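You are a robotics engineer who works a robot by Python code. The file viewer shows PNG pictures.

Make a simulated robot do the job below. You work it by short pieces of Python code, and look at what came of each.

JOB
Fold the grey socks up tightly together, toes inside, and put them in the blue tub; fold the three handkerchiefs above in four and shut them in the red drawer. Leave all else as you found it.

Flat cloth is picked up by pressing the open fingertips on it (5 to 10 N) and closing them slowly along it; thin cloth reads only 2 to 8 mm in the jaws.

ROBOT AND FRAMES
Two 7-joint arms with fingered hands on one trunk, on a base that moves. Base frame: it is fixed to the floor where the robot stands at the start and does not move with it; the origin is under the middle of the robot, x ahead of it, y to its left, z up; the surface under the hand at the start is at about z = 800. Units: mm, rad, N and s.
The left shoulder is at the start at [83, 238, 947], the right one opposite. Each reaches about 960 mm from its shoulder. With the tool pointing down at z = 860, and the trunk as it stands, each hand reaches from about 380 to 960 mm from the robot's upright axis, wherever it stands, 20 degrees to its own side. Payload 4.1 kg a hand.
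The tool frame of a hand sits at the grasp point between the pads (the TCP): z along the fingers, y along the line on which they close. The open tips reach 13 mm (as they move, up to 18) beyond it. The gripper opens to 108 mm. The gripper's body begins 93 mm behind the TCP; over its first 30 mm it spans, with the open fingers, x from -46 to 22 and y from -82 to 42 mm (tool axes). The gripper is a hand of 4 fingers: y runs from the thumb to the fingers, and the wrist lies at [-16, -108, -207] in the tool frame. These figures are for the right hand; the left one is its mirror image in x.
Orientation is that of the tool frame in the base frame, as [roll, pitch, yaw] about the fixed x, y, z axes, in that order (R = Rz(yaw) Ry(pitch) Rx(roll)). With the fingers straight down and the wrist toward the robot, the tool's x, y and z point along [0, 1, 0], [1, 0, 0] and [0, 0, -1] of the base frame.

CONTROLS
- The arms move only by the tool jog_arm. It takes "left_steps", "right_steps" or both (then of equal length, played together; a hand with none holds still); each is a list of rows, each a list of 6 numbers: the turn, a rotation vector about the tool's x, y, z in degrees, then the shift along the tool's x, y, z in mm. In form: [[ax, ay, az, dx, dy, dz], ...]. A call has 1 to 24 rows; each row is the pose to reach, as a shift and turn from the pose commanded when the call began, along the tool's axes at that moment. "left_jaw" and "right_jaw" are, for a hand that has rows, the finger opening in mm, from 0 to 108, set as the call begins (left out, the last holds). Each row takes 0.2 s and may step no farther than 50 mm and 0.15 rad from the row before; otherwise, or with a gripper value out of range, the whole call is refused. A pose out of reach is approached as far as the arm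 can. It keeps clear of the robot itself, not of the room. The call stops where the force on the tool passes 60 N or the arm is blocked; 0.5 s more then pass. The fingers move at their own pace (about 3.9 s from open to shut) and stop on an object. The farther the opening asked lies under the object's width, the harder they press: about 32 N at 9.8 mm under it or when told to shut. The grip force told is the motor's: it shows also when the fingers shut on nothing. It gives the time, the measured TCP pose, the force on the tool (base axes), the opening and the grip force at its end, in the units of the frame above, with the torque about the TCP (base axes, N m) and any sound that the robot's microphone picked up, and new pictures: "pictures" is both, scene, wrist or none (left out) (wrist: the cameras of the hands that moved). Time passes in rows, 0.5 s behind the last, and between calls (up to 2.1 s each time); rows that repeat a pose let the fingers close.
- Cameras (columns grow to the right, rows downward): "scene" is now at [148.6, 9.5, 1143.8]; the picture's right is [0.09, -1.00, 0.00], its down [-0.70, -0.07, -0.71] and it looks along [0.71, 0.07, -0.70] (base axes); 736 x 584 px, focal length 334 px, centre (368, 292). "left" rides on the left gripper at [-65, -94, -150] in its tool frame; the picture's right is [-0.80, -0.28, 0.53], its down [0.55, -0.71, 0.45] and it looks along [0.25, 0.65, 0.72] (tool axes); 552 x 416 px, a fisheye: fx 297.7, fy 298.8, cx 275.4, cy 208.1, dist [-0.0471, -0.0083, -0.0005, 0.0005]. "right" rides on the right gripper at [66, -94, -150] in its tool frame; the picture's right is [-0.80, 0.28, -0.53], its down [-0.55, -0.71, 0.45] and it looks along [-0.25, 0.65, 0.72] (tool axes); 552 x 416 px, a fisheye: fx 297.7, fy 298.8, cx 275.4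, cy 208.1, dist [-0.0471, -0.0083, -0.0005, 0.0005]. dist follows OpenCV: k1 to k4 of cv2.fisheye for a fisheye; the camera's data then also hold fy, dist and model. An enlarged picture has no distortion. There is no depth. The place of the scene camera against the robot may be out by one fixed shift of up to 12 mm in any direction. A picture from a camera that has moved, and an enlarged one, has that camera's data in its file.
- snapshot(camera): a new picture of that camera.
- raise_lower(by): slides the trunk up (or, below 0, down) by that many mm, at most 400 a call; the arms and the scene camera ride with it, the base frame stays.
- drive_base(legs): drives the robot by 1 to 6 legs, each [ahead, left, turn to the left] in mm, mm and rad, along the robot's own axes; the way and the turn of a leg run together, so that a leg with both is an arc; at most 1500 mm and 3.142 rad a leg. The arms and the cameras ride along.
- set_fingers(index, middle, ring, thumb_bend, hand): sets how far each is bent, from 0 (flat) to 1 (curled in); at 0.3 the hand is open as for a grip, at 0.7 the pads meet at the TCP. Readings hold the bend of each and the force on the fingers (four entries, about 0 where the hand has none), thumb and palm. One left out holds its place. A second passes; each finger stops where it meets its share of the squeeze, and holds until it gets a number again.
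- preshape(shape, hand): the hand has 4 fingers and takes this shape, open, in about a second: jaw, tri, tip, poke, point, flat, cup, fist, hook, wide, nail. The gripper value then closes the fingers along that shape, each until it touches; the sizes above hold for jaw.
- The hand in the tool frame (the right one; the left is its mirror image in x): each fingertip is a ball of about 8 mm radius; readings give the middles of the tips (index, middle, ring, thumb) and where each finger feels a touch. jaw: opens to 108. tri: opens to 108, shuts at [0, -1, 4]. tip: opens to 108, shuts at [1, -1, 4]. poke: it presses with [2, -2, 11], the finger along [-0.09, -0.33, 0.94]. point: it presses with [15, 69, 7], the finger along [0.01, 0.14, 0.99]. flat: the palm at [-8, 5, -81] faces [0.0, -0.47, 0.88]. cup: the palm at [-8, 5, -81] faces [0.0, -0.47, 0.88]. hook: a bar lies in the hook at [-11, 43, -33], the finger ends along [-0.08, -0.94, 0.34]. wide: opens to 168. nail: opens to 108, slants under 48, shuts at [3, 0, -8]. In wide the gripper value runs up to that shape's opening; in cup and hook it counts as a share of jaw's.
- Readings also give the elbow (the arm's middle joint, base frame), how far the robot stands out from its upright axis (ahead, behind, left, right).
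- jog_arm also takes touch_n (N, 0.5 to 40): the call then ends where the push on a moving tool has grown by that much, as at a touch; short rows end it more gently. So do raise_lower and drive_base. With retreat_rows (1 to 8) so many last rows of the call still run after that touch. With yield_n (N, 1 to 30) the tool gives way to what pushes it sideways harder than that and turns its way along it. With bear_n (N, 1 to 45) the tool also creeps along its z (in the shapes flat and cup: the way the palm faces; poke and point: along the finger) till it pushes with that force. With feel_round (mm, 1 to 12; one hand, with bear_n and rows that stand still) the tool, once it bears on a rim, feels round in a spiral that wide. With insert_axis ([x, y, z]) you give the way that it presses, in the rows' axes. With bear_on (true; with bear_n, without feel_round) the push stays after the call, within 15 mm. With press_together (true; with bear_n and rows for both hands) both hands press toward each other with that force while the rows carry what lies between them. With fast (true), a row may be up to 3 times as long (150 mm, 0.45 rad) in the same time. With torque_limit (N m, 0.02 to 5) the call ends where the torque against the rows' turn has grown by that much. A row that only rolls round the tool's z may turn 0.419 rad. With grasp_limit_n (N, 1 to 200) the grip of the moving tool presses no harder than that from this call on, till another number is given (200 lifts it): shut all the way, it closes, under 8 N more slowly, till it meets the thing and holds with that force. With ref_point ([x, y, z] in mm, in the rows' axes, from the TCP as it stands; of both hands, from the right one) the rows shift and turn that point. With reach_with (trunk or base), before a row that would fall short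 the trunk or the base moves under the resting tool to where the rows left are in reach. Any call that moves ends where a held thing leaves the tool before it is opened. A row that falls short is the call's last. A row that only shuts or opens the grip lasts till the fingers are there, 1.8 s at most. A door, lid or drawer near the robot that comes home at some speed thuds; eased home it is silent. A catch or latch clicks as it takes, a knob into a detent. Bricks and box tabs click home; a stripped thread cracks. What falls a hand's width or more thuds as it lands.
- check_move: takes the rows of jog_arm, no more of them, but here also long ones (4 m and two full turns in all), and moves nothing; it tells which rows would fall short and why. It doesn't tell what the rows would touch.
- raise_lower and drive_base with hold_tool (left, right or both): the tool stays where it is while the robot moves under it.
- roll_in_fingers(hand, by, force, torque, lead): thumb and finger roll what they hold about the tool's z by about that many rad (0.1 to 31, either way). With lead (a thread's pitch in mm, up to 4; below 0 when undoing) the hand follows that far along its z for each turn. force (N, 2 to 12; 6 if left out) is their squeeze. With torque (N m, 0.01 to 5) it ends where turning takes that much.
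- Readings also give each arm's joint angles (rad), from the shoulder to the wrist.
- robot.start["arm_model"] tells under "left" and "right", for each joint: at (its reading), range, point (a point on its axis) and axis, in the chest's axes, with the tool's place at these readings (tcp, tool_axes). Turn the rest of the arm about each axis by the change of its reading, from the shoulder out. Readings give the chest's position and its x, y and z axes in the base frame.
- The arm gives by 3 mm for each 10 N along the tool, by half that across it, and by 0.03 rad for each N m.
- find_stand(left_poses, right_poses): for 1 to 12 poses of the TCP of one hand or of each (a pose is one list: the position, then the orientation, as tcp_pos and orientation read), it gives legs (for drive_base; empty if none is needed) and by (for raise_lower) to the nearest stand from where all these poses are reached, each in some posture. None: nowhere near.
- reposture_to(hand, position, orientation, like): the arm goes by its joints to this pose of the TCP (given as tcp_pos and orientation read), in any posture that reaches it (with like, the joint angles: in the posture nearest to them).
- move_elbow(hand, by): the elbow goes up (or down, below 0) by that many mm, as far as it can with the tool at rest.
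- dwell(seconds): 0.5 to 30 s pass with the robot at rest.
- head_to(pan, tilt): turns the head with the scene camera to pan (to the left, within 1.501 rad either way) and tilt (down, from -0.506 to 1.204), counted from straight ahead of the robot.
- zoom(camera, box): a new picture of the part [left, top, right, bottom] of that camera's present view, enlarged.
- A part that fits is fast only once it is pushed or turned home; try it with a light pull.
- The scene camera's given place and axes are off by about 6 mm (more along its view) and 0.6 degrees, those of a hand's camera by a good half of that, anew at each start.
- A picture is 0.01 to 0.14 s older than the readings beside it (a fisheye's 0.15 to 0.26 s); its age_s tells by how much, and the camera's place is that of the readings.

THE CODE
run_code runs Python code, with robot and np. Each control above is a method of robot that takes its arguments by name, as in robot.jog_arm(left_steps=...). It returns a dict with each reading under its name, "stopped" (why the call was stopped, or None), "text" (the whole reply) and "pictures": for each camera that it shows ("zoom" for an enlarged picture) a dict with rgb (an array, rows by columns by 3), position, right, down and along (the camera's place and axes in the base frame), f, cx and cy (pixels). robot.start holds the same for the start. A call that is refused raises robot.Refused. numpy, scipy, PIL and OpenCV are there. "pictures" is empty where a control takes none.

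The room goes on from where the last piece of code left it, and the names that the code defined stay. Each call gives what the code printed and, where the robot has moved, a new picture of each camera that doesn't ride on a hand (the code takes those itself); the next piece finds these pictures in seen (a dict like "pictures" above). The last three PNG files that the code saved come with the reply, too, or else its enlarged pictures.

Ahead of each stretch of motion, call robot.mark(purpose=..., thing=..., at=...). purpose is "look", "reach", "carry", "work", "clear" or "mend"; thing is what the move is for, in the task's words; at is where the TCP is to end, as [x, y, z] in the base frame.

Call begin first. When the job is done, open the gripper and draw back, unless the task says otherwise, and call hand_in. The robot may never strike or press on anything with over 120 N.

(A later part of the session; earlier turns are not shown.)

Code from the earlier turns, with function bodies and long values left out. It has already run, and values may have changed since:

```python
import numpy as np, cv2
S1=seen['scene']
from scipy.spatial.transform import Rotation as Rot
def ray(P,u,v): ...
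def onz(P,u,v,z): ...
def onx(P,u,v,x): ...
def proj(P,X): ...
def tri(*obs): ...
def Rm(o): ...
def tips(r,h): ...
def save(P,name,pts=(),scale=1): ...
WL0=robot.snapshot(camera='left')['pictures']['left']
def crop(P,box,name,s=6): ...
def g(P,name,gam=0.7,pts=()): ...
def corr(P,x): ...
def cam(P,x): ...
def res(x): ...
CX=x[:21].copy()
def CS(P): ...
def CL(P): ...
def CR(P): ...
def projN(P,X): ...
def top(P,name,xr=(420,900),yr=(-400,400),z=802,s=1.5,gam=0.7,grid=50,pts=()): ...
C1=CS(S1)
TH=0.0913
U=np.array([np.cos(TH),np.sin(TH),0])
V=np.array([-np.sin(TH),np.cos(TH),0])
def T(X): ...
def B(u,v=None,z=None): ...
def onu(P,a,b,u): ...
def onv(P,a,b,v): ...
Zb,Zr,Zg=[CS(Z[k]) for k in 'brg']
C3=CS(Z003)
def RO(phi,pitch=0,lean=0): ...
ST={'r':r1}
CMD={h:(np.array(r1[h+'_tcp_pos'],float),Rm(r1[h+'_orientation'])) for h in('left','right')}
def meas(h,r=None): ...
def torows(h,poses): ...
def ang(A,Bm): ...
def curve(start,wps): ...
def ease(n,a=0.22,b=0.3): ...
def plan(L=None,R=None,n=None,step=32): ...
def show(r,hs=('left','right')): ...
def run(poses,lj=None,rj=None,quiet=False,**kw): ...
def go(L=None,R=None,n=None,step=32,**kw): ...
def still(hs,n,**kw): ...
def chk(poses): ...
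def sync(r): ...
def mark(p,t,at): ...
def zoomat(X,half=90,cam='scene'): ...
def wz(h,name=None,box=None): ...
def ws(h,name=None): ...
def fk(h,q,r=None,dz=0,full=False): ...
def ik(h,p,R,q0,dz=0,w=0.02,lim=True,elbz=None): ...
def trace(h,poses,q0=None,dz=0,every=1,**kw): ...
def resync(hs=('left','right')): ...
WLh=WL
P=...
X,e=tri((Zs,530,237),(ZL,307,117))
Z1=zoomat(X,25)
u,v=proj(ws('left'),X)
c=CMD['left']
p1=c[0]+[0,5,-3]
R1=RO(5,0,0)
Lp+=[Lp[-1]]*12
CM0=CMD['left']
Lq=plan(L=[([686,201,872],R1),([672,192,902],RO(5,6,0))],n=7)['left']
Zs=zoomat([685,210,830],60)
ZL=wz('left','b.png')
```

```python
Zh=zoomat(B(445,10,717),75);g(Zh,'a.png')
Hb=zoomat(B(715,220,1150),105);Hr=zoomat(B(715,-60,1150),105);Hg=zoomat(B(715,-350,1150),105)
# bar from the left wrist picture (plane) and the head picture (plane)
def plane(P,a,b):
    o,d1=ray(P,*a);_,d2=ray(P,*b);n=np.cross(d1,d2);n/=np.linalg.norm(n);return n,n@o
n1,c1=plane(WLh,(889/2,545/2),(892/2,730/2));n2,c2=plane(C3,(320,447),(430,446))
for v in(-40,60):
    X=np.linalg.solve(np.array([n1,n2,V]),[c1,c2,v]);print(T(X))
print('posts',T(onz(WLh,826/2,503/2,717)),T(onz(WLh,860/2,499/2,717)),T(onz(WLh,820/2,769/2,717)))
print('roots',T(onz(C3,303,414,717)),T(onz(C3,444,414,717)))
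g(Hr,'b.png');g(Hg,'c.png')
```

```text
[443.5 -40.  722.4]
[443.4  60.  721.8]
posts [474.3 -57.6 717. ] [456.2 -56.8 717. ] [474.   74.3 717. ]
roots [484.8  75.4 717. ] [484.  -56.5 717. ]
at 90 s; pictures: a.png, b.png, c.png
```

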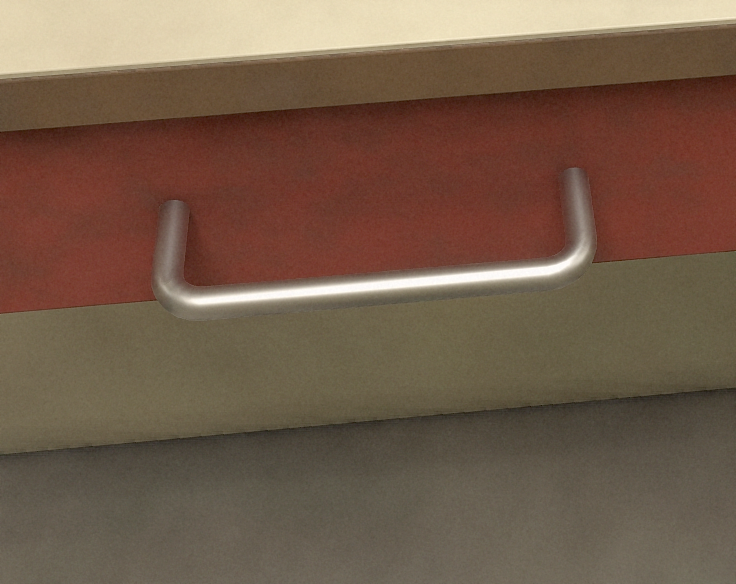

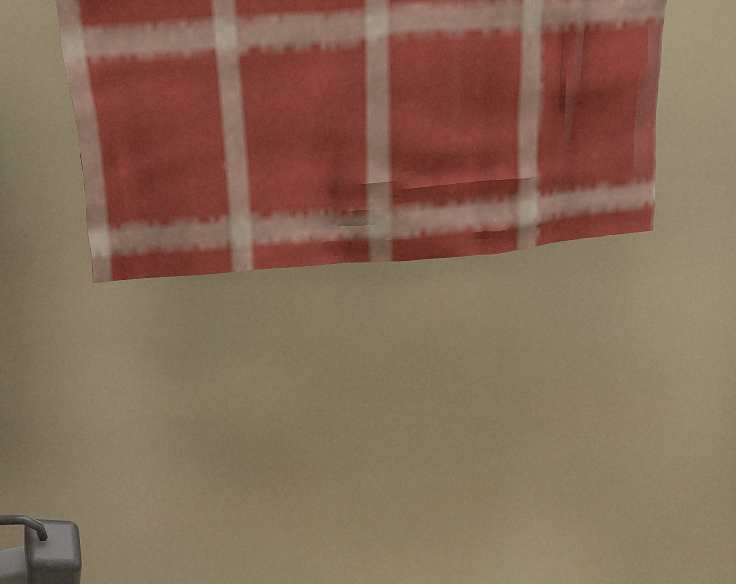

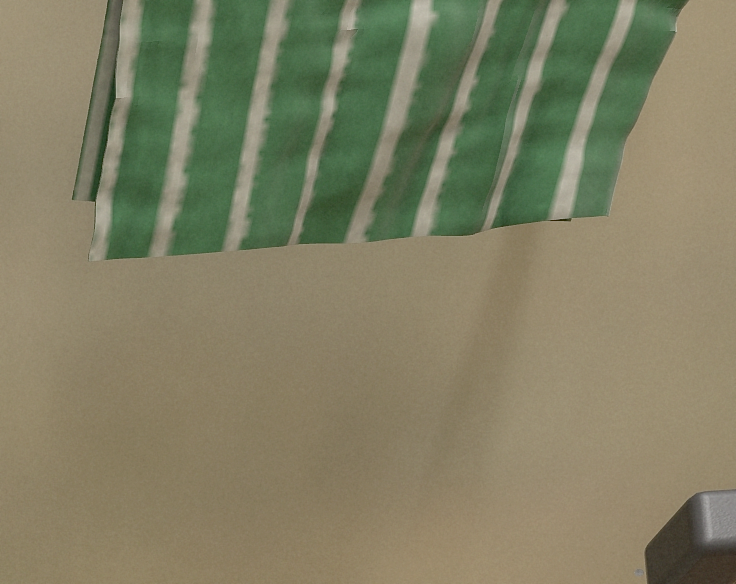

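```python
def fake(x,y,hd,z):
    return {'chest axes':Rot.from_euler('z',hd).as_matrix().T,'chest position':[x+6*np.cos(hd),y+3,z]}
def with_stand(st,fn):
    old=ST['r'];ST['r']={**old,**st}
    try: return fn()
    finally: ST['r']=old
PH=np.degrees(TH)
# what lies behind: room corner seen earlier by the left hand camera
Rq=RO(-110,-4,-6);Pq=dict(WL0);Pq['position']=np.array([565.8,-183.3,826.1])+Rq@[-65,-94,-150]
for k,vv in(('right',[-.8,-.28,.53]),('down',[.55,-.71,.45]),('along',[.25,.65,.72])):Pq[k]=Rq@np.array(vv)
print('floor corner',T(onz(Pq,455,5,0)),T(onz(Pq,323,172,0)),T(onz(Pq,540,55,0)))
print('drawer')
for z in(940,1090):
  with_stand(fake(-200,-20,TH,z),lambda:trace('left',[(B(640-200,150,900),RO(PH,10,0)),(B(420,40,790),RO(PH,40,0)),(B(449,2,716),RO(PH,46,0)),(B(350,2,716),RO(PH,46,0)),(B(240,2,716),RO(PH,46,0))]))
print('rail')
for name,(vl,pl,vr,pr) in dict(blue=(320,20,125,18),red=(32,50,-158,5),green=(-257,38,-453,0)).items():
  for vb in(-60,):
    bp=B(0,vb,0);st=fake(bp[0],bp[1],TH,1270);print(name)
    with_stand(st,lambda:(trace('left',[(B(560,vl,1150),RO(PH,pl,-6)),(B(728,vl,1265),RO(PH,pl,-6)),(B(660,vl,1380),RO(PH,pl,-6))],every=1),trace('right',[(B(560,vr,1150),RO(PH,pr,6)),(B(728,vr,1265),RO(PH,pr,6)),(B(660,vr,1380),RO(PH,pr,6))])))
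```

```text
floor corner [-1593.7  -835.4     0. ] [ 172.2 -838.     0. ] [-1276.2  -106.2     0. ]
drawer
[424 189 900]  1.59  1.14 -1.29  2.23  0.99 -1.40  1.51 err 0 0 elb [ 125  497 1054] wr [ 281  193 1085]
[415  78 790]  1.35  0.75 -1.63  2.26 -0.03 -1.75  1.91 err 0 0 elb [206 410 921] wr [198  75 879]
[447  43 716]  1.27  0.58 -1.76  1.99 -0.23 -1.71  2.01 err 0 0 elb [219 364 869] wr [222  39 782]
[348  34 716]  1.08  0.51 -1.69  2.20 -0.43 -1.96  1.81 err 0 0 elb [195 357 795] wr [124  30 782]
[239  24 716]  0.61  0.31 -1.51  2.30 -0.93 -1.96  1.27 err 0 0 elb [ 78 313 638] wr [ 14  20 782]
[424 189 900]  1.31  1.06 -1.42  2.23  0.60 -1.34  1.64 err 0 0 elb [ 137  501 1109] wr [ 281  193 1085]
[415  78 790]  1.08  0.64 -1.73  2.01 -0.33 -1.64  1.98 err 0 0 elb [180 400 959] wr [198  75 879]
[447  43 716]  1.02  0.46 -1.82  1.65 -0.46 -1.57  2.12 err 0 0 elb [182 344 913] wr [222  39 782]
[348  34 716]  0.93  0.44 -1.87  1.86 -0.57 -1.81  2.05 err 0 0 elb [161 347 882] wr [124  30 782]
[239  24 716]  0.69  0.39 -1.86  1.99 -0.84 -1.96  1.84 err 0 0 elb [ 94 342 810] wr [ 14  20 782]
rail
blue
[ 528  370 1150]  1.21  1.88 -1.54  2.41  0.36 -0.61  1.64 err 0 0 elb [  68  554 1390] wr [ 354  392 1305]
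[ 696  385 1265]  1.57  1.54 -1.48  1.92  1.06 -0.72  1.10 err 0 0 elb [ 202  530 1399] wr [ 522  407 1420]
[ 628  379 1380]  1.77  1.66 -1.36  2.01  1.35 -0.95  0.94 err 0 0 elb [ 153  532 1432] wr [ 454  401 1535]
[ 546  176 1150]  1.51  0.21 -0.99  1.75 -2.61  1.84 -1.63 err 0 0 elb [ 493 -191 1267] wr [ 384  123 1311]
[ 714  191 1265]  1.67  0.22 -0.82  1.15 -2.54  1.50 -2.05 err 0 0 elb [ 488 -178 1335] wr [ 552  138 1426]
[ 646  185 1380]  1.84  0.26 -0.73  1.20 -2.43  1.70 -2.05 err 0 0 elb [ 472 -174 1406] wr [ 484  132 1541]
red
[ 555   83 1150]  1.00  0.86 -1.43  2.46 -0.46 -1.72  1.69 err 0 0 elb [ 343  433 1162] wr [ 326  100 1198]
[ 722   98 1265]  1.25  0.91 -1.20  2.07 -0.04 -1.31  1.64 err 0 0 elb [ 374  426 1256] wr [ 494  115 1313]
[ 654   92 1380]  1.45  0.99 -1.08  2.27  0.25 -1.51  1.56 err 0 0 elb [ 369  430 1333] wr [ 426  109 1428]
[ 572 -106 1150]  1.21  0.92 -0.73  2.12 -2.17  1.68 -1.87 err 0 0 elb [ 450 -477 1256] wr [ 450 -155 1344]
[ 739  -91 1265]  1.44  0.78 -0.70  1.43 -2.13  1.55 -2.32 err 0 0 elb [ 482 -408 1316] wr [ 618 -140 1459]
[ 672  -97 1380]  1.62  0.83 -0.64  1.48 -2.01  1.76 -2.28 err 0 0 elb [ 471 -408 1385] wr [ 550 -146 1574]
green
[ 581 -205 1150]  1.65  0.18 -1.61  1.97  0.32 -1.89  2.12 err 0 0 elb [ 459  136 1301] wr [ 368 -187 1244]
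[ 748 -190 1265]  1.78  0.30 -1.50  1.54  0.45 -1.42  1.85 err 0 0 elb [ 455  160 1366] wr [ 535 -171 1359]
[ 681 -196 1380]  1.94  0.36 -1.35  1.68  0.63 -1.58  1.78 err 0 0 elb [ 434  161 1438] wr [ 467 -177 1474]
[ 599 -400 1150]  0.70  1.65 -0.52  1.87 -1.63  1.06 -2.60 err 0 0 elb [ 232 -648 1328] wr [ 495 -447 1354]
[ 766 -385 1265]  1.27  1.22 -0.67  1.18 -1.75  1.39 -2.90 err 0 0 elb [ 389 -554 1325] wr [ 662 -432 1469]
[ 699 -391 1380]  1.44  1.32 -0.63  1.24 -1.69  1.61 -2.86 err 0 0 elb [ 365 -564 1379] wr [ 594 -438 1584]
at 90 s; pictures: none, as the robot has not moved
```

```python
mark('reach','red drawer handle',B(420,5,748))
r=robot.drive_base(legs=[[-265,-40,0.092]]);sync(r);show(r);print(r['robot x, y, heading'],r['chest position'])
def CS(P):
    hd=ST['r']['robot x, y, heading'][2]
    return corr(P,np.r_[CX[:6],Rot.from_euler('z',hd).as_matrix()@CX[6:9]])
S2=CS(r['pictures']['scene'])
Zh2=zoomat(B(445,10,722),60);g(Zh2,'a.png',pts=[B(443.5,v,722) for v in(-45,9,63)]+[B(469.5,v,800) for v in(-60,9,80)])
Hb2=zoomat(B(715,220,1150),75);Hr2=zoomat(B(715,-60,1150),75);Hg2=zoomat(B(715,-350,1150),75);g(Hr2,'b.png');g(Hb2,'c.png')
```

```text
t 92.0 stopped: None
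left tcp [390.4, 202.1, 903.4] F [1.0, 0.8, -3.2] open 108.1 grip 0.0 ff [0.1, 0.1, 0.0, 0.0, 0.1, 0.0] elb [53.0, 469.0, 1056.0] 
   q [1.606, 1.175, -1.286, 2.094, 1.1, -1.393, 1.422]
right tcp [327.3, -323.7, 913.8] F [-0.6, 0.7, 1.5] open 64.9 grip 0.2 ff [0.0, 0.0, 0.1, 0.1, 0.0, 0.0] elb [36.0, -611.0, 999.0] 
   q [1.066, 1.477, -0.503, 1.895, -1.695, 1.471, -2.438]
[-259.6, -50.4, 0.092] [-256.9, -51.9, 936.1]
at 92 s; pictures: scene, a.png, b.png, c.png
```

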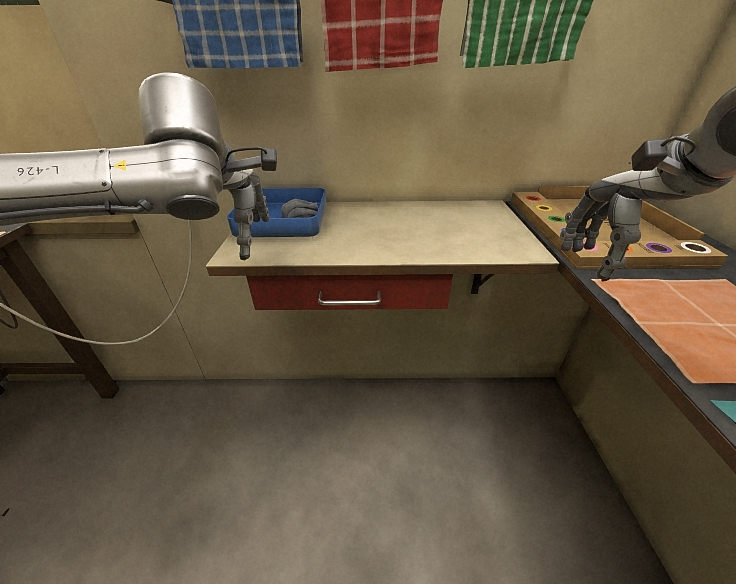

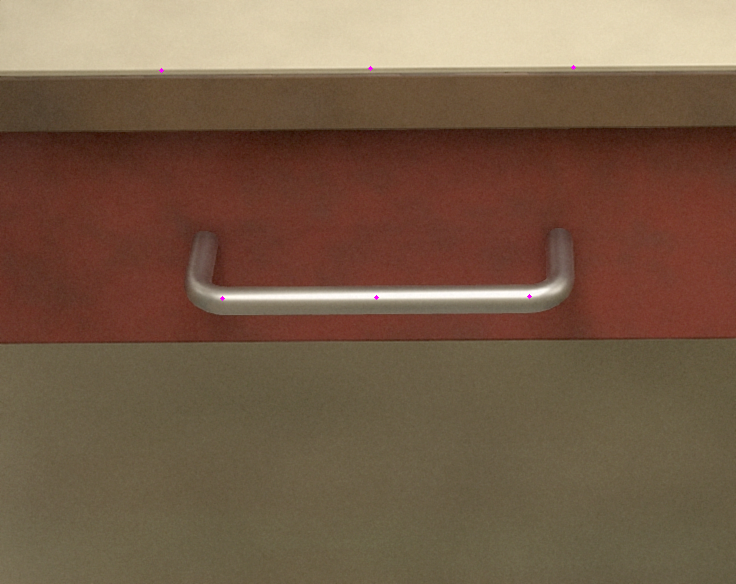

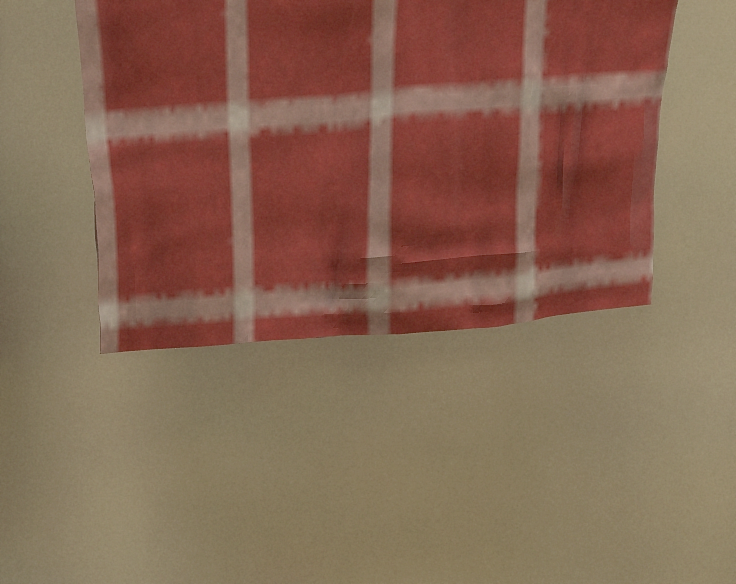

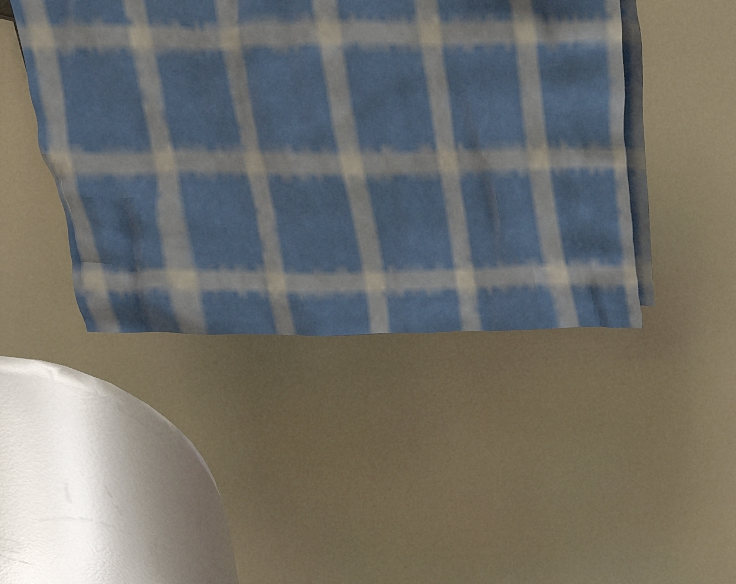

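```python
RH=RO(PH,46,-3);zt=RH[:,2];bar=B(443.5,2,721)
pg=bar+7*zt
P=plan(L=[(B(392,70,830),RO(PH,32,-2)),(bar-55*zt,RH),(pg,RH)],n=17)
chk(P)
mark('reach','red drawer handle',pg)
r=run(P,lj=28);resync()
ZL=wz('left','a.png');print([T(t) for t in tips(r,'left')])
Zs=zoomat(bar,60);g(Zs,'b.png');ws('right','c.png');
```

```text
every row is in reach
left fingertips at the last pose, as now bent (base frame): [[491.0, 38.0, 756.0], [492.0, 55.0, 756.0], [489.0, 73.0, 759.0], [405.0, 46.0, 669.0]]
t 95.8 stopped: None
left tcp [446.6, 42.4, 715.5] F [-0.5, -2.1, -2.9] open 28.6 grip 0.1 ff [0.0, 0.0, 0.0, 0.0, 0.0, 0.1] elb [138.0, 367.0, 863.0] 
   q [1.227, 0.681, -1.653, 1.871, -0.281, -1.433, 1.997]
  * left joints allow a turn about the tool's z of [4.538, -1.92]
[array([466. ,  -7.2, 728.5]), array([467.7,  11.3, 728.2]), array([465.6,  28.8, 730.8]), array([435.1,   2.8, 697.9])]
at 96 s; pictures: scene, a.png, b.png, c.png
```

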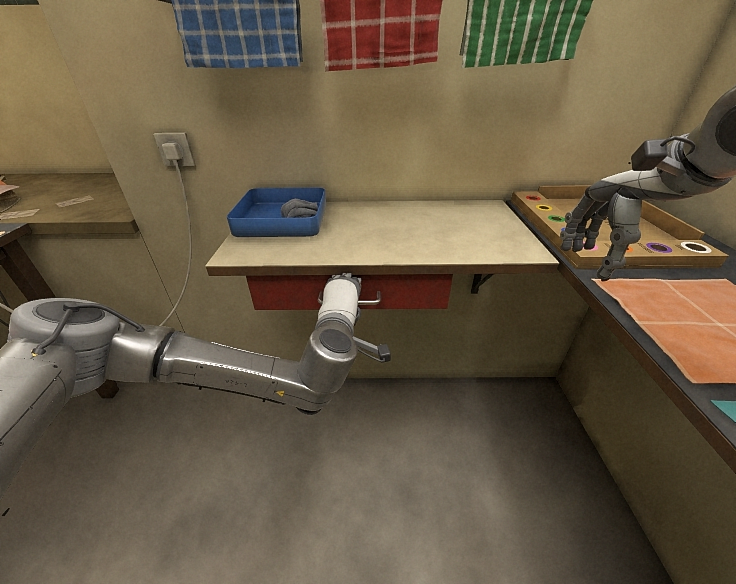

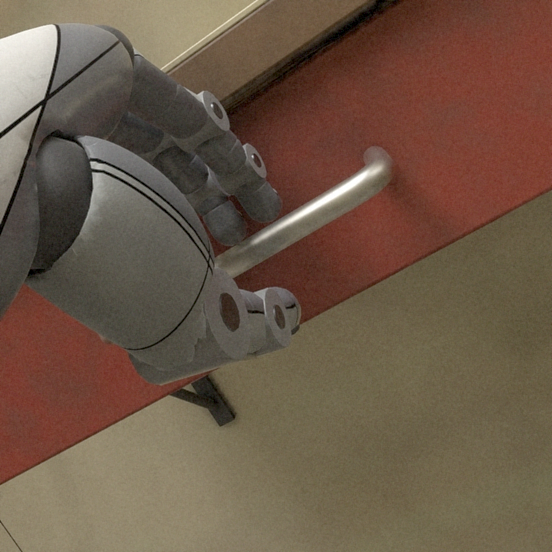

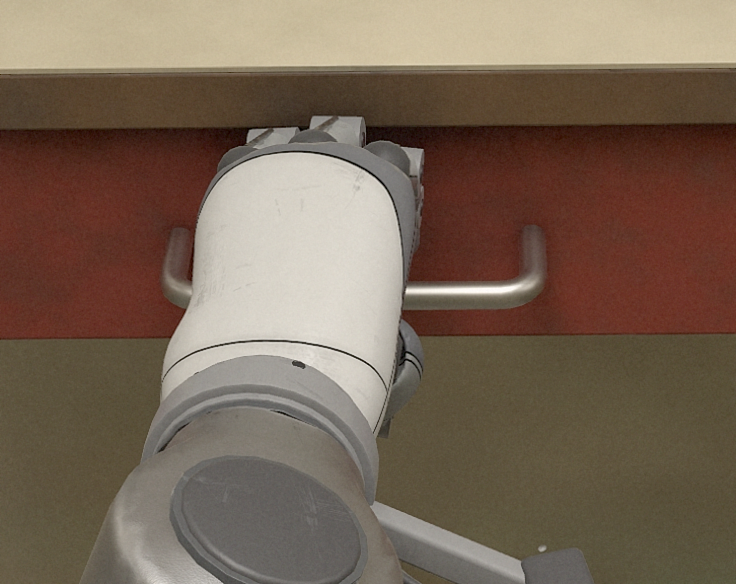

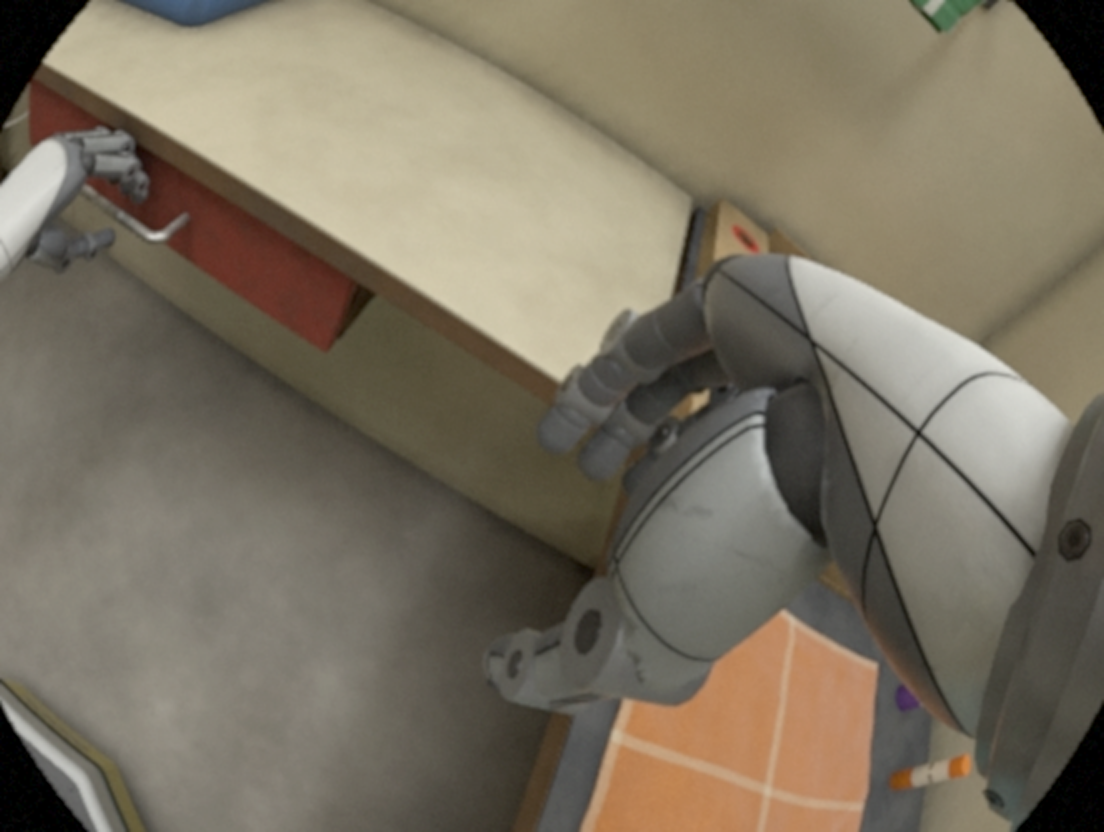

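```python
r=still(['left'],5,lj=0);print([T(t) for t in tips(r,'left')])
mark('work','red drawer: pull open',pg-U*175)
p0=CMD['left'][0]
s=ease(18,0.35,0.35)*175
r=run({'left':[(p0-U*x,RH) for x in s]},yield_n=10)
print(T(r['left_tcp_pos']),[T(t) for t in tips(r,'left')])
ws('left','a.png');ws('right','c.png');
```

```text
t 98.3 stopped: None
left tcp [449.5, 43.2, 710.7] F [6.4, 2.4, -4.4] open 0.0 grip 31.6 ff [18.0, 6.3, 4.0, 0.1, 26.4, 0.1] elb [138.0, 367.0, 861.0] 
   q [1.223, 0.677, -1.655, 1.861, -0.283, -1.426, 2.0]
  * left_mean force [1.66, -0.56, -3.39]
  * left_touch [[-8.3, 4.1, -4.0], [14.2, 4.4, -7.1], [27.0, 4.8, -8.5], [-2.7, -1.4, -5.6]]
  * right_mean force [-0.74, -2.16, 3.07]
  * left joints allow a turn about the tool's z of [4.538, -1.92]
[array([457.3,  -6.6, 711.6]), array([452.8,  15.3, 708.1]), array([454.2,  30.3, 712.4]), array([449.2,   0.1, 706.6])]
t 102.4 stopped: None
left tcp [273.7, 27.3, 710.3] F [3.0, 2.1, -7.5] open 0.0 grip 32.4 ff [18.1, 5.5, 2.5, 0.0, 30.3, 0.0] elb [110.0, 363.0, 785.0] 
   q [1.03, 0.614, -1.705, 2.274, -0.536, -1.894, 1.822]
  * left_touch [[-7.0, 3.9, -2.6], [11.8, 3.6, -7.2], [27.3, 5.1, -8.7], [-3.3, -1.9, -6.0]]
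  * left joints allow a turn about the tool's z of [2.618, -1.222]
[275.    2.2 710.3] [array([280.1,  -5.4, 710.1]), array([275.8,  14.9, 706.9]), array([277.7,  30.5, 712. ]), array([272.8,   0.3, 706.1])]
at 102 s; pictures: scene, a.png, c.png
```

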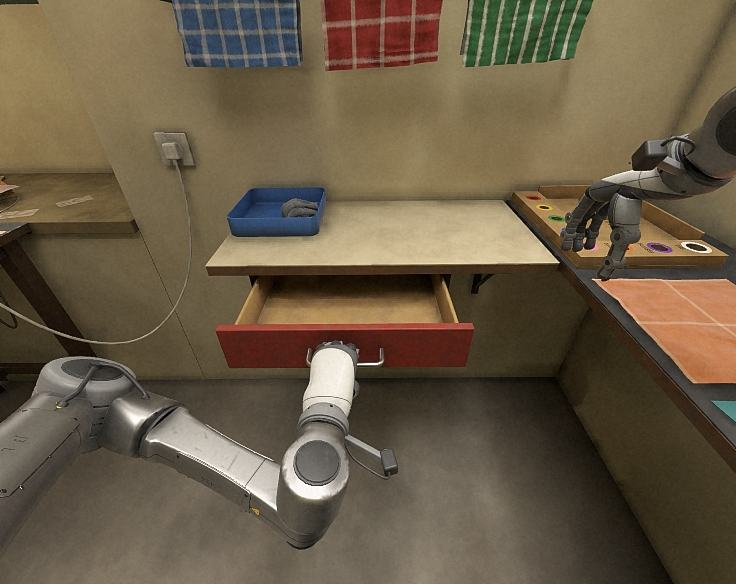

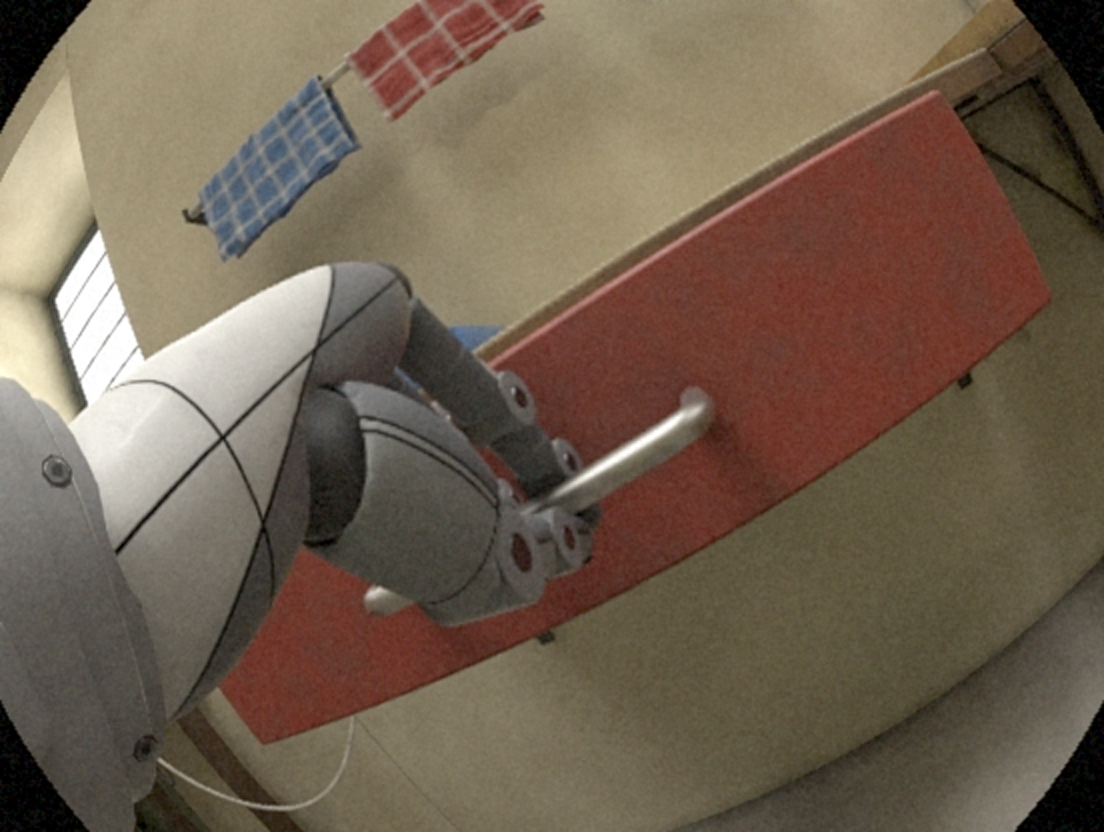

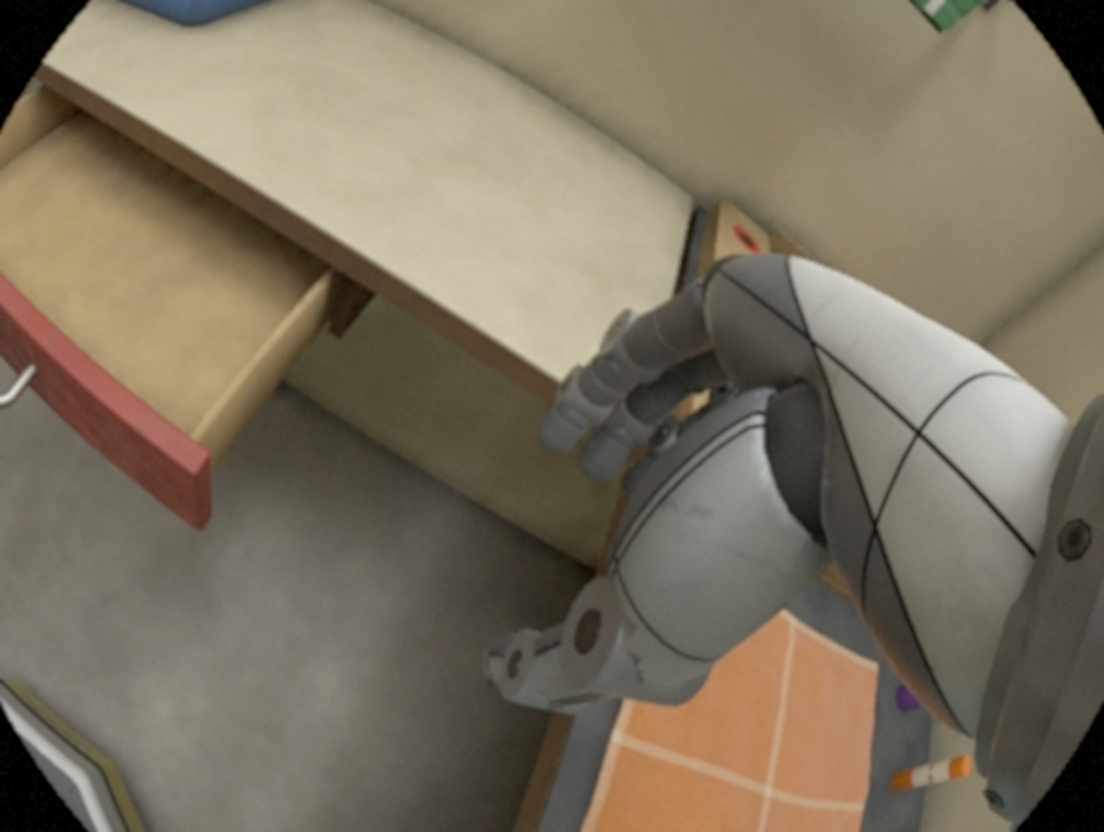

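```python
Lb=wz('left','a.png',box=[85,25,205,140]);Lr=wz('left','b.png',box=[165,0,285,90])
p0=CMD['left'][0];b0=p0-12*RH[:,2]
def hp(s,pit):
    R=RO(PH,pit,-3);return (b0-U*s+12*R[:,2],R)
mark('work','red drawer: pull open',hp(50,37)[0])
e=ease(10,.2,.3)
r=run({'left':[hp(50*x,46-9*x) for x in e]},touch_n=14)
print(T(r['left_tcp_pos']))
Zd=zoomat(B(380,10,720),150);g(Zd,'c.png')
```

```text
t 105.2 stopped: None
left tcp [223.2, 22.6, 708.9] F [3.5, 3.8, -7.3] open 0.0 grip 32.2 ff [2.4, 5.1, 2.4, 0.0, 29.8, 0.0] elb [51.0, 342.0, 689.0] 
   q [0.745, 0.501, -1.447, 2.393, -0.586, -1.913, 1.461]
  * left_touch [[-10.3, 7.4, -10.8], [11.5, 2.7, -6.3], [27.0, 5.9, -10.5], [-3.0, -0.8, -5.2]]
  * left joints allow a turn about the tool's z of [2.618, -0.873]
[224.3   2.2 708.9]
at 105 s; pictures: scene, a.png, b.png, c.png
```

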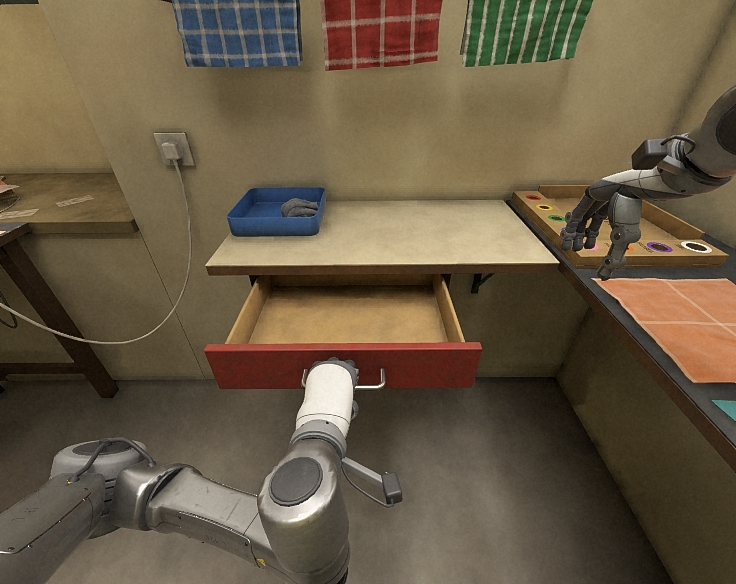

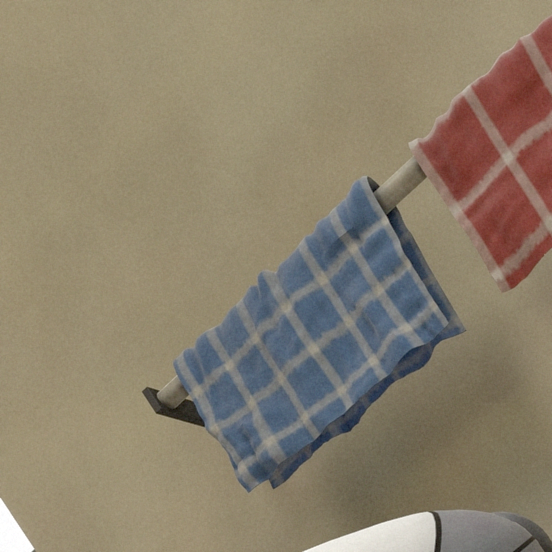

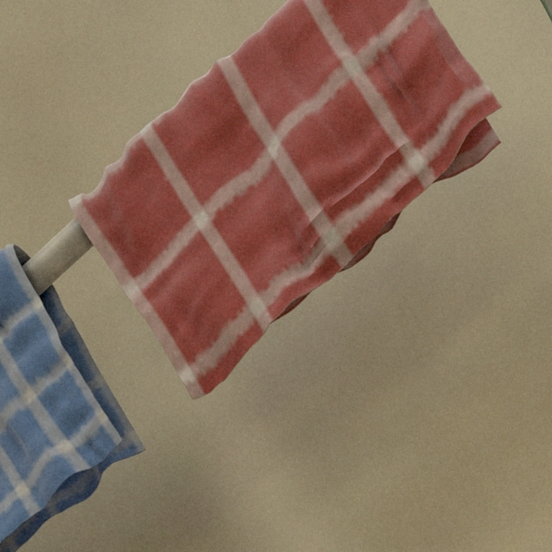

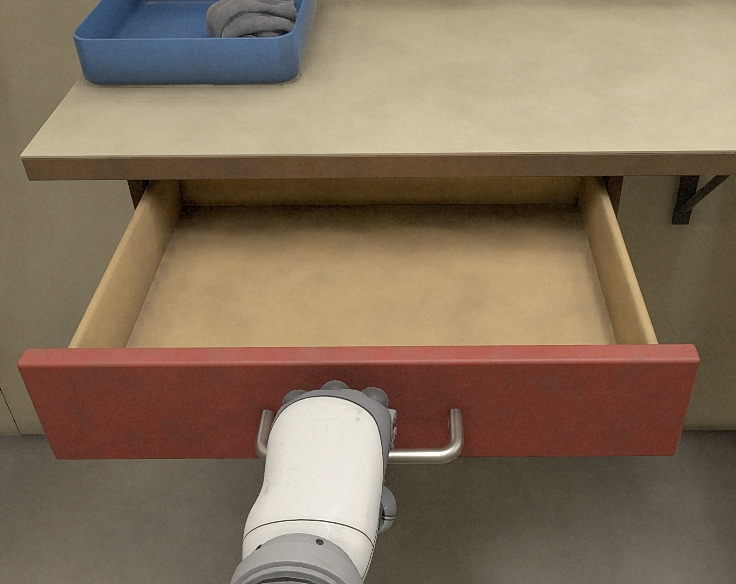

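```python
def pt(n,*o):
    X,e=tri(*o);print(n,T(X),e);return T(X)
pt('b FL',(Zb,112,440),(Hb2,87,331),(Lb,249,491))
pt('b FR',(Zb,647,431),(Hb2,641,327),(Lb,449,323))
pt('b BR',(Zb,664,406),(Hb2,653,305),(Lb,466,331))
print('b BL',T(onu(Lb,273,489,742)))
pt('b topR',(Zb,664,135),(Lb,366,177))
pt('r FL',(Zr,96,453),(Hr2,100,353),(Lr,195,398))
pt('r FR',(Zr,591,410),(Hr2,651,304),(Lr,501,106))
print('r BR',T(onu(Lr,500,142,742)),'r BL',T(onu(Hr2,97,267,742)))
pt('r topL',(Zr,96,138),(Lr,70,201))
pt('tipL',(Zb,31,149),(Lb,142,391))
print('g',T(onu(Zg,145,433,715)),T(onu(Zg,593,397,715)),T(onu(Zg,123,383,742)),T(onu(Hg,571,221,742)))
# rail axis from the low picture and the level one
n1,c1=plane(Lb,(170,396),(402,182));n2,c2=plane(CS(S1) if 0 else C1,(110,269.5),(590,269.5))
for v in(350,80):
    X=np.linalg.solve(np.array([n1,n2,V]),[c1,c2,v]);print('rail',T(X))
print('rail z',T(onu(Zb,90,175.5,728)),T(onu(Zb,705,174.5,728)),T(onu(Zr,635,170.5,728)),T(onu(Zg,620,170,728)))
for zf in(685,692):print('floor',zf,[T(onz(Zd,*q,zf)) for q in[(182,207),(579,205),(127,347),(615,343)]])
print('front top',[T(onu(Zd,*q,255.5)) for q in[(19,366),(699,361),(57,459),(675,455)]])
print('side top',[T(onz(Zd,*q,755)) for q in[(69,347),(75,347),(152,181),(651,343),(657,343),(598,177)]])
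```

```text
b FL [ 718.2  342.6 1138. ] [1.0, 2.2, 3.0]
b FR [ 718.2  105.4 1137.4] [0.7, 1.6, 2.1]
b BR [ 753.   104.8 1144.6] [0.5, 1.7, 1.7]
b BL [ 742.   332.7 1140.1]
b topR [ 726.8   98.4 1278.3] [0.6, 0.6]
r FL [ 717.4   53.6 1127.9] [0.9, 2.0, 2.7]
r FR [ 718.5 -181.6 1143.5] [1.5, 1.3, 2.3]
r BR [ 742.  -178.1 1143.5] r BL [ 742.    56.9 1157.2]
r topL [ 727.9   53.6 1275.4] [1.2, 1.2]
tipL [ 722.8  378.5 1270.7] [1.4, 1.4]
g [ 715.  -231.4 1132.7] [ 715.  -461.2 1146.4] [ 742.  -230.1 1153.9] [ 742.  -464.3 1142.7]
rail [ 735.7  350.  1260.4]
rail [ 732.9   80.  1260.3]
rail z [ 728.   358.4 1259. ] [ 728.    80.  1259.5] [ 728.  -205.5 1260. ] [ 728.  -486.2 1260.4]
floor 685 [array([558.1, 210.4, 685. ]), array([ 556.7, -193.6,  685. ]), array([356.7, 208.2, 685. ]), array([ 357.9, -191.5,  685. ])]
floor 692 [array([547.9, 206.7, 692. ]), array([ 546.6, -191.2,  692. ]), array([349.6, 204.6, 692. ]), array([ 350.7, -189.2,  692. ])]
front top [array([255.5, 232.6, 767.1]), array([ 255.5, -216. ,  767.9]), array([255.5, 232.9, 671.5]), array([ 255.5, -216.9,  672.1])]
side top [array([285.4, 213. , 755. ]), array([285.4, 208.8, 755. ]), array([498.7, 211.3, 755. ]), array([ 285.8, -193.5,  755. ]), array([ 285.8, -197.6,  755. ]), array([ 500.1, -194.5,  755. ])]
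at 105 s; pictures: none, as the robot has not moved
```

```python
mark('clear','red drawer handle',B(225,170,900))
c=(meas('left')[0]+[-.4,-.5,1],CMD['left'][1]);zt=c[1][:,2]
Lp=[(c[0]-zt*x,c[1]) for x in(0,1,3,5,7)]
CM0=CMD['left'];CMD['left']=Lp[-1];Lq=plan(L=[(c[0]-zt*42,c[1]),(B(205,70,830),RO(PH,24,-4)),(B(240,175,905),RO(PH,14,-6))],n=13)['left'];CMD['left']=CM0
chk({'left':Lp+Lq})
r=run({'left':Lp+Lq},lj=28);resync()
mark('reach','blue handkerchief',B(500,175,1235))
r=robot.raise_lower(by=330);sync(r);print(r['stopped'],r['chest position'])
r=robot.drive_base(legs=[[255,0,0]]);sync(r);show(r);print(r['robot x, y, heading'],r['chest position'])
ST['r']=robot.head_to(pan=0,tilt=0.8)
```

```text
left hand would fall short: row 10, 11, 12, 13, 14, 15, 16, 17, 18 (row 10: the arm would meet the robot's body; short by 25.0 mm and 0.07 rad; another posture of the arm reaches the last pose; with reach_with the robot looks for a place from which the rows are in reach)
left fingertips at the last pose, as now bent (base frame): [[226.0, 187.0, 903.0], [217.0, 207.0, 902.0], [220.0, 223.0, 903.0], [217.0, 193.0, 903.0]]
t 107.9 stopped: None
left tcp [196.8, 41.0, 782.3] F [-0.1, -0.7, -3.3] open 28.9 grip 0.0 ff [0.0, 0.0, 0.1, 0.0, 0.0, 0.0] elb [-78.0, 141.0, 579.0] 
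   q [0.304, -0.087, -0.876, 2.515, -0.764, -1.772, 0.464]
  * left hand out of reach, approached as far as the arm can row 10 (row 10: the arm would meet the robot's body; short by 25.0 mm and 0.07 rad)
  * left joints allow a turn about the tool's z of [0.0, 0.0]
None [-256.0, -53.8, 1265.8]
t 115.1 stopped: None
left tcp [454.0, 63.0, 1111.8] F [-1.0, -0.7, -1.8] open 28.9 grip 0.0 ff [0.0, 0.1, 0.0, 0.1, 0.0, 0.0] elb [177.0, 163.0, 909.0] 
   q [0.302, -0.091, -0.878, 2.515, -0.768, -1.77, 0.463]
right tcp [584.5, -301.8, 1242.5] F [-2.6, -2.1, 2.5] open 64.9 grip 0.0 ff [0.0, 0.1, 0.0, 0.0, 0.1, 0.0] elb [292.0, -587.0, 1328.0] 
   q [1.072, 1.475, -0.508, 1.894, -1.696, 1.473, -2.436]
[-5.1, -31.1, 0.092] [0.6, -30.1, 1265.8]
at 116 s; pictures: scene
```

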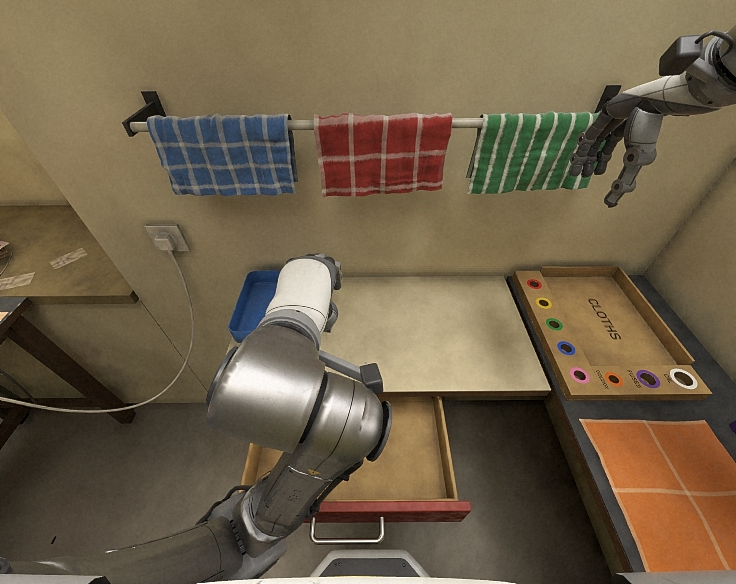

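```python
S3=CS(seen['scene'])
Ub=zoomat(B(730,220,1230),105);Ur=zoomat(B(730,-60,1230),105);Ug=zoomat(B(730,-350,1230),105)
g(Ub,'a.png',pts=[B(732,v,1260) for v in(80,70,355,362)]);g(Ur,'b.png',pts=[B(732,v,1260) for v in(80,70,-200,-215)])
RLb=RO(PH,12,-6);RRb=RO(PH,15,6)
P=plan(L=[(B(560,170,1230),RO(PH,22,-5)),(B(680,305,1325),RLb),(B(722,320,1305),RLb)],R=[(B(620,-150,1300),RO(PH,8,5)),(B(690,90,1330),RRb),(B(720,122,1305),RRb)],n=24)
chk(P);trace('left',P['left'],every=4);trace('right',P['right'],every=4)
q1,e,a,pts=ik('left',B(650,300,1320),RLb,[1.57,1.45,-1.3,1.92,1.06,-0.9,1.10]);print(q1.round(2).tolist(),e,a,pts[3])
q0=np.array(ST['r']['left_joint angles'])
for t in np.linspace(0,1,7):
    p,R,pts=fk('left',q0+(q1-q0)*t,full=True);print(T(p),T(pts[3]),T(pts[5]))
```

```text
left hand would fall short: row 1, 2, 3, 4, 5, 6, 7, 8, 9, 10, 11, 12, 13, 14, 15, 16, 17, 18, 19, 20, 21, 22, 23, 24 (row 1: the arm would meet the robot's body; short by 4.0 mm and 0.0 rad; another posture of the arm reaches the last pose; with reach_with the robot looks for a place from which the rows are in reach)
left fingertips at the last pose, as now bent (base frame): [[710.0, 377.0, 1307.0], [710.0, 396.0, 1305.0], [708.0, 414.0, 1307.0], [668.0, 383.0, 1297.0]]
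right fingertips at the last pose, as now bent (base frame): [[743.0, 199.0, 1313.0], [745.0, 182.0, 1311.0], [746.0, 164.0, 1313.0], [667.0, 180.0, 1292.0]]
[ 456   67 1115]  0.13 -0.35 -0.77  2.46 -0.82 -1.56  0.19 err 7 1 elb [121  67 920] wr [ 255   68 1225]
[ 483  121 1157]  0.50 -0.35 -0.41  2.46 -0.64 -1.87  0.06 err 17 2 elb [237  72 962] wr [ 304  117 1287]
[ 523  189 1208]  0.78 -0.35  0.06  2.43 -0.45 -1.96 -0.16 err 18 4 elb [ 310   73 1017] wr [ 342  197 1328]
[ 566  259 1259]  1.38 -0.35  0.80  2.10 -0.60 -1.96 -0.61 err 31 3 elb [ 398   47 1182] wr [ 417  286 1416]
[ 613  331 1312]  1.68 -0.18  1.12  1.80 -0.75 -1.95 -0.76 err 0 0 elb [ 429   82 1295] wr [ 458  354 1485]
[ 668  376 1319]  1.68 -0.04  1.16  1.53 -0.68 -1.85 -0.69 err 0 0 elb [ 442  131 1312] wr [ 517  400 1496]
[ 690  384 1305]  1.66 -0.02  1.17  1.47 -0.65 -1.79 -0.68 err 0 0 elb [ 444  141 1305] wr [ 539  409 1482]
[ 586 -296 1244]  1.09  1.45 -0.52  1.88 -1.71  1.48 -2.43 err 0 0 elb [ 302 -585 1325] wr [ 480 -334 1450]
[ 603 -220 1269]  1.27  1.26 -0.59  1.87 -1.83  1.59 -2.29 err 0 0 elb [ 366 -537 1328] wr [ 487 -262 1468]
[ 625 -120 1295]  1.45  1.02 -0.68  1.80 -1.97  1.66 -2.15 err 0 0 elb [ 429 -459 1343] wr [ 496 -166 1485]
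[ 644  -16 1313]  1.59  0.79 -0.77  1.67 -2.10  1.67 -2.06 err 0 0 elb [ 468 -368 1362] wr [ 503  -64 1493]
[ 661   91 1327]  1.71  0.56 -0.83  1.46 -2.23  1.64 -2.02 err 0 0 elb [ 481 -271 1381] wr [ 510   40 1498]
[ 689  169 1323]  1.78  0.37 -0.87  1.19 -2.31  1.54 -2.06 err 0 0 elb [ 475 -194 1386] wr [ 536  117 1492]
[ 706  187 1305]  1.77  0.31 -0.88  1.10 -2.34  1.49 -2.08 err 0 0 elb [ 474 -174 1377] wr [ 553  135 1474]
[1.65, 1.55, -1.27, 2.05, 1.33, -1.06, 1.04] 0.0011871218280059433 0.00030094165833566516 [ 181.9  552.6 1414.9]
[ 453.4   20.2 1114.5] [191.7 143.7 909.1] [ 248.4   48.3 1223.9]
[ 497.6  -36.6 1112.6] [280.  235.2 946.3] [ 299.4   34.7 1214.7]
[ 544.   -41.2 1090.7] [ 351.5  318.7 1026.7] [ 363.7   39.5 1216.2]
[ 600.4   12.7 1086.7] [ 387.4  390.8 1135.8] [ 435.7   71.8 1242.2]
[ 649.5  105.6 1127. ] [ 377.3  450.4 1252.2] [ 498.3  135.1 1303.2]
[ 669.   208.4 1210.7] [ 321.6  497.9 1352.1] [ 526.9  226.6 1395.7]
[ 650.  300. 1320.] [ 231.5  533.7 1414.9] [ 501.7  337.7 1497.1]
at 116 s; pictures: scene, a.png, b.png
```

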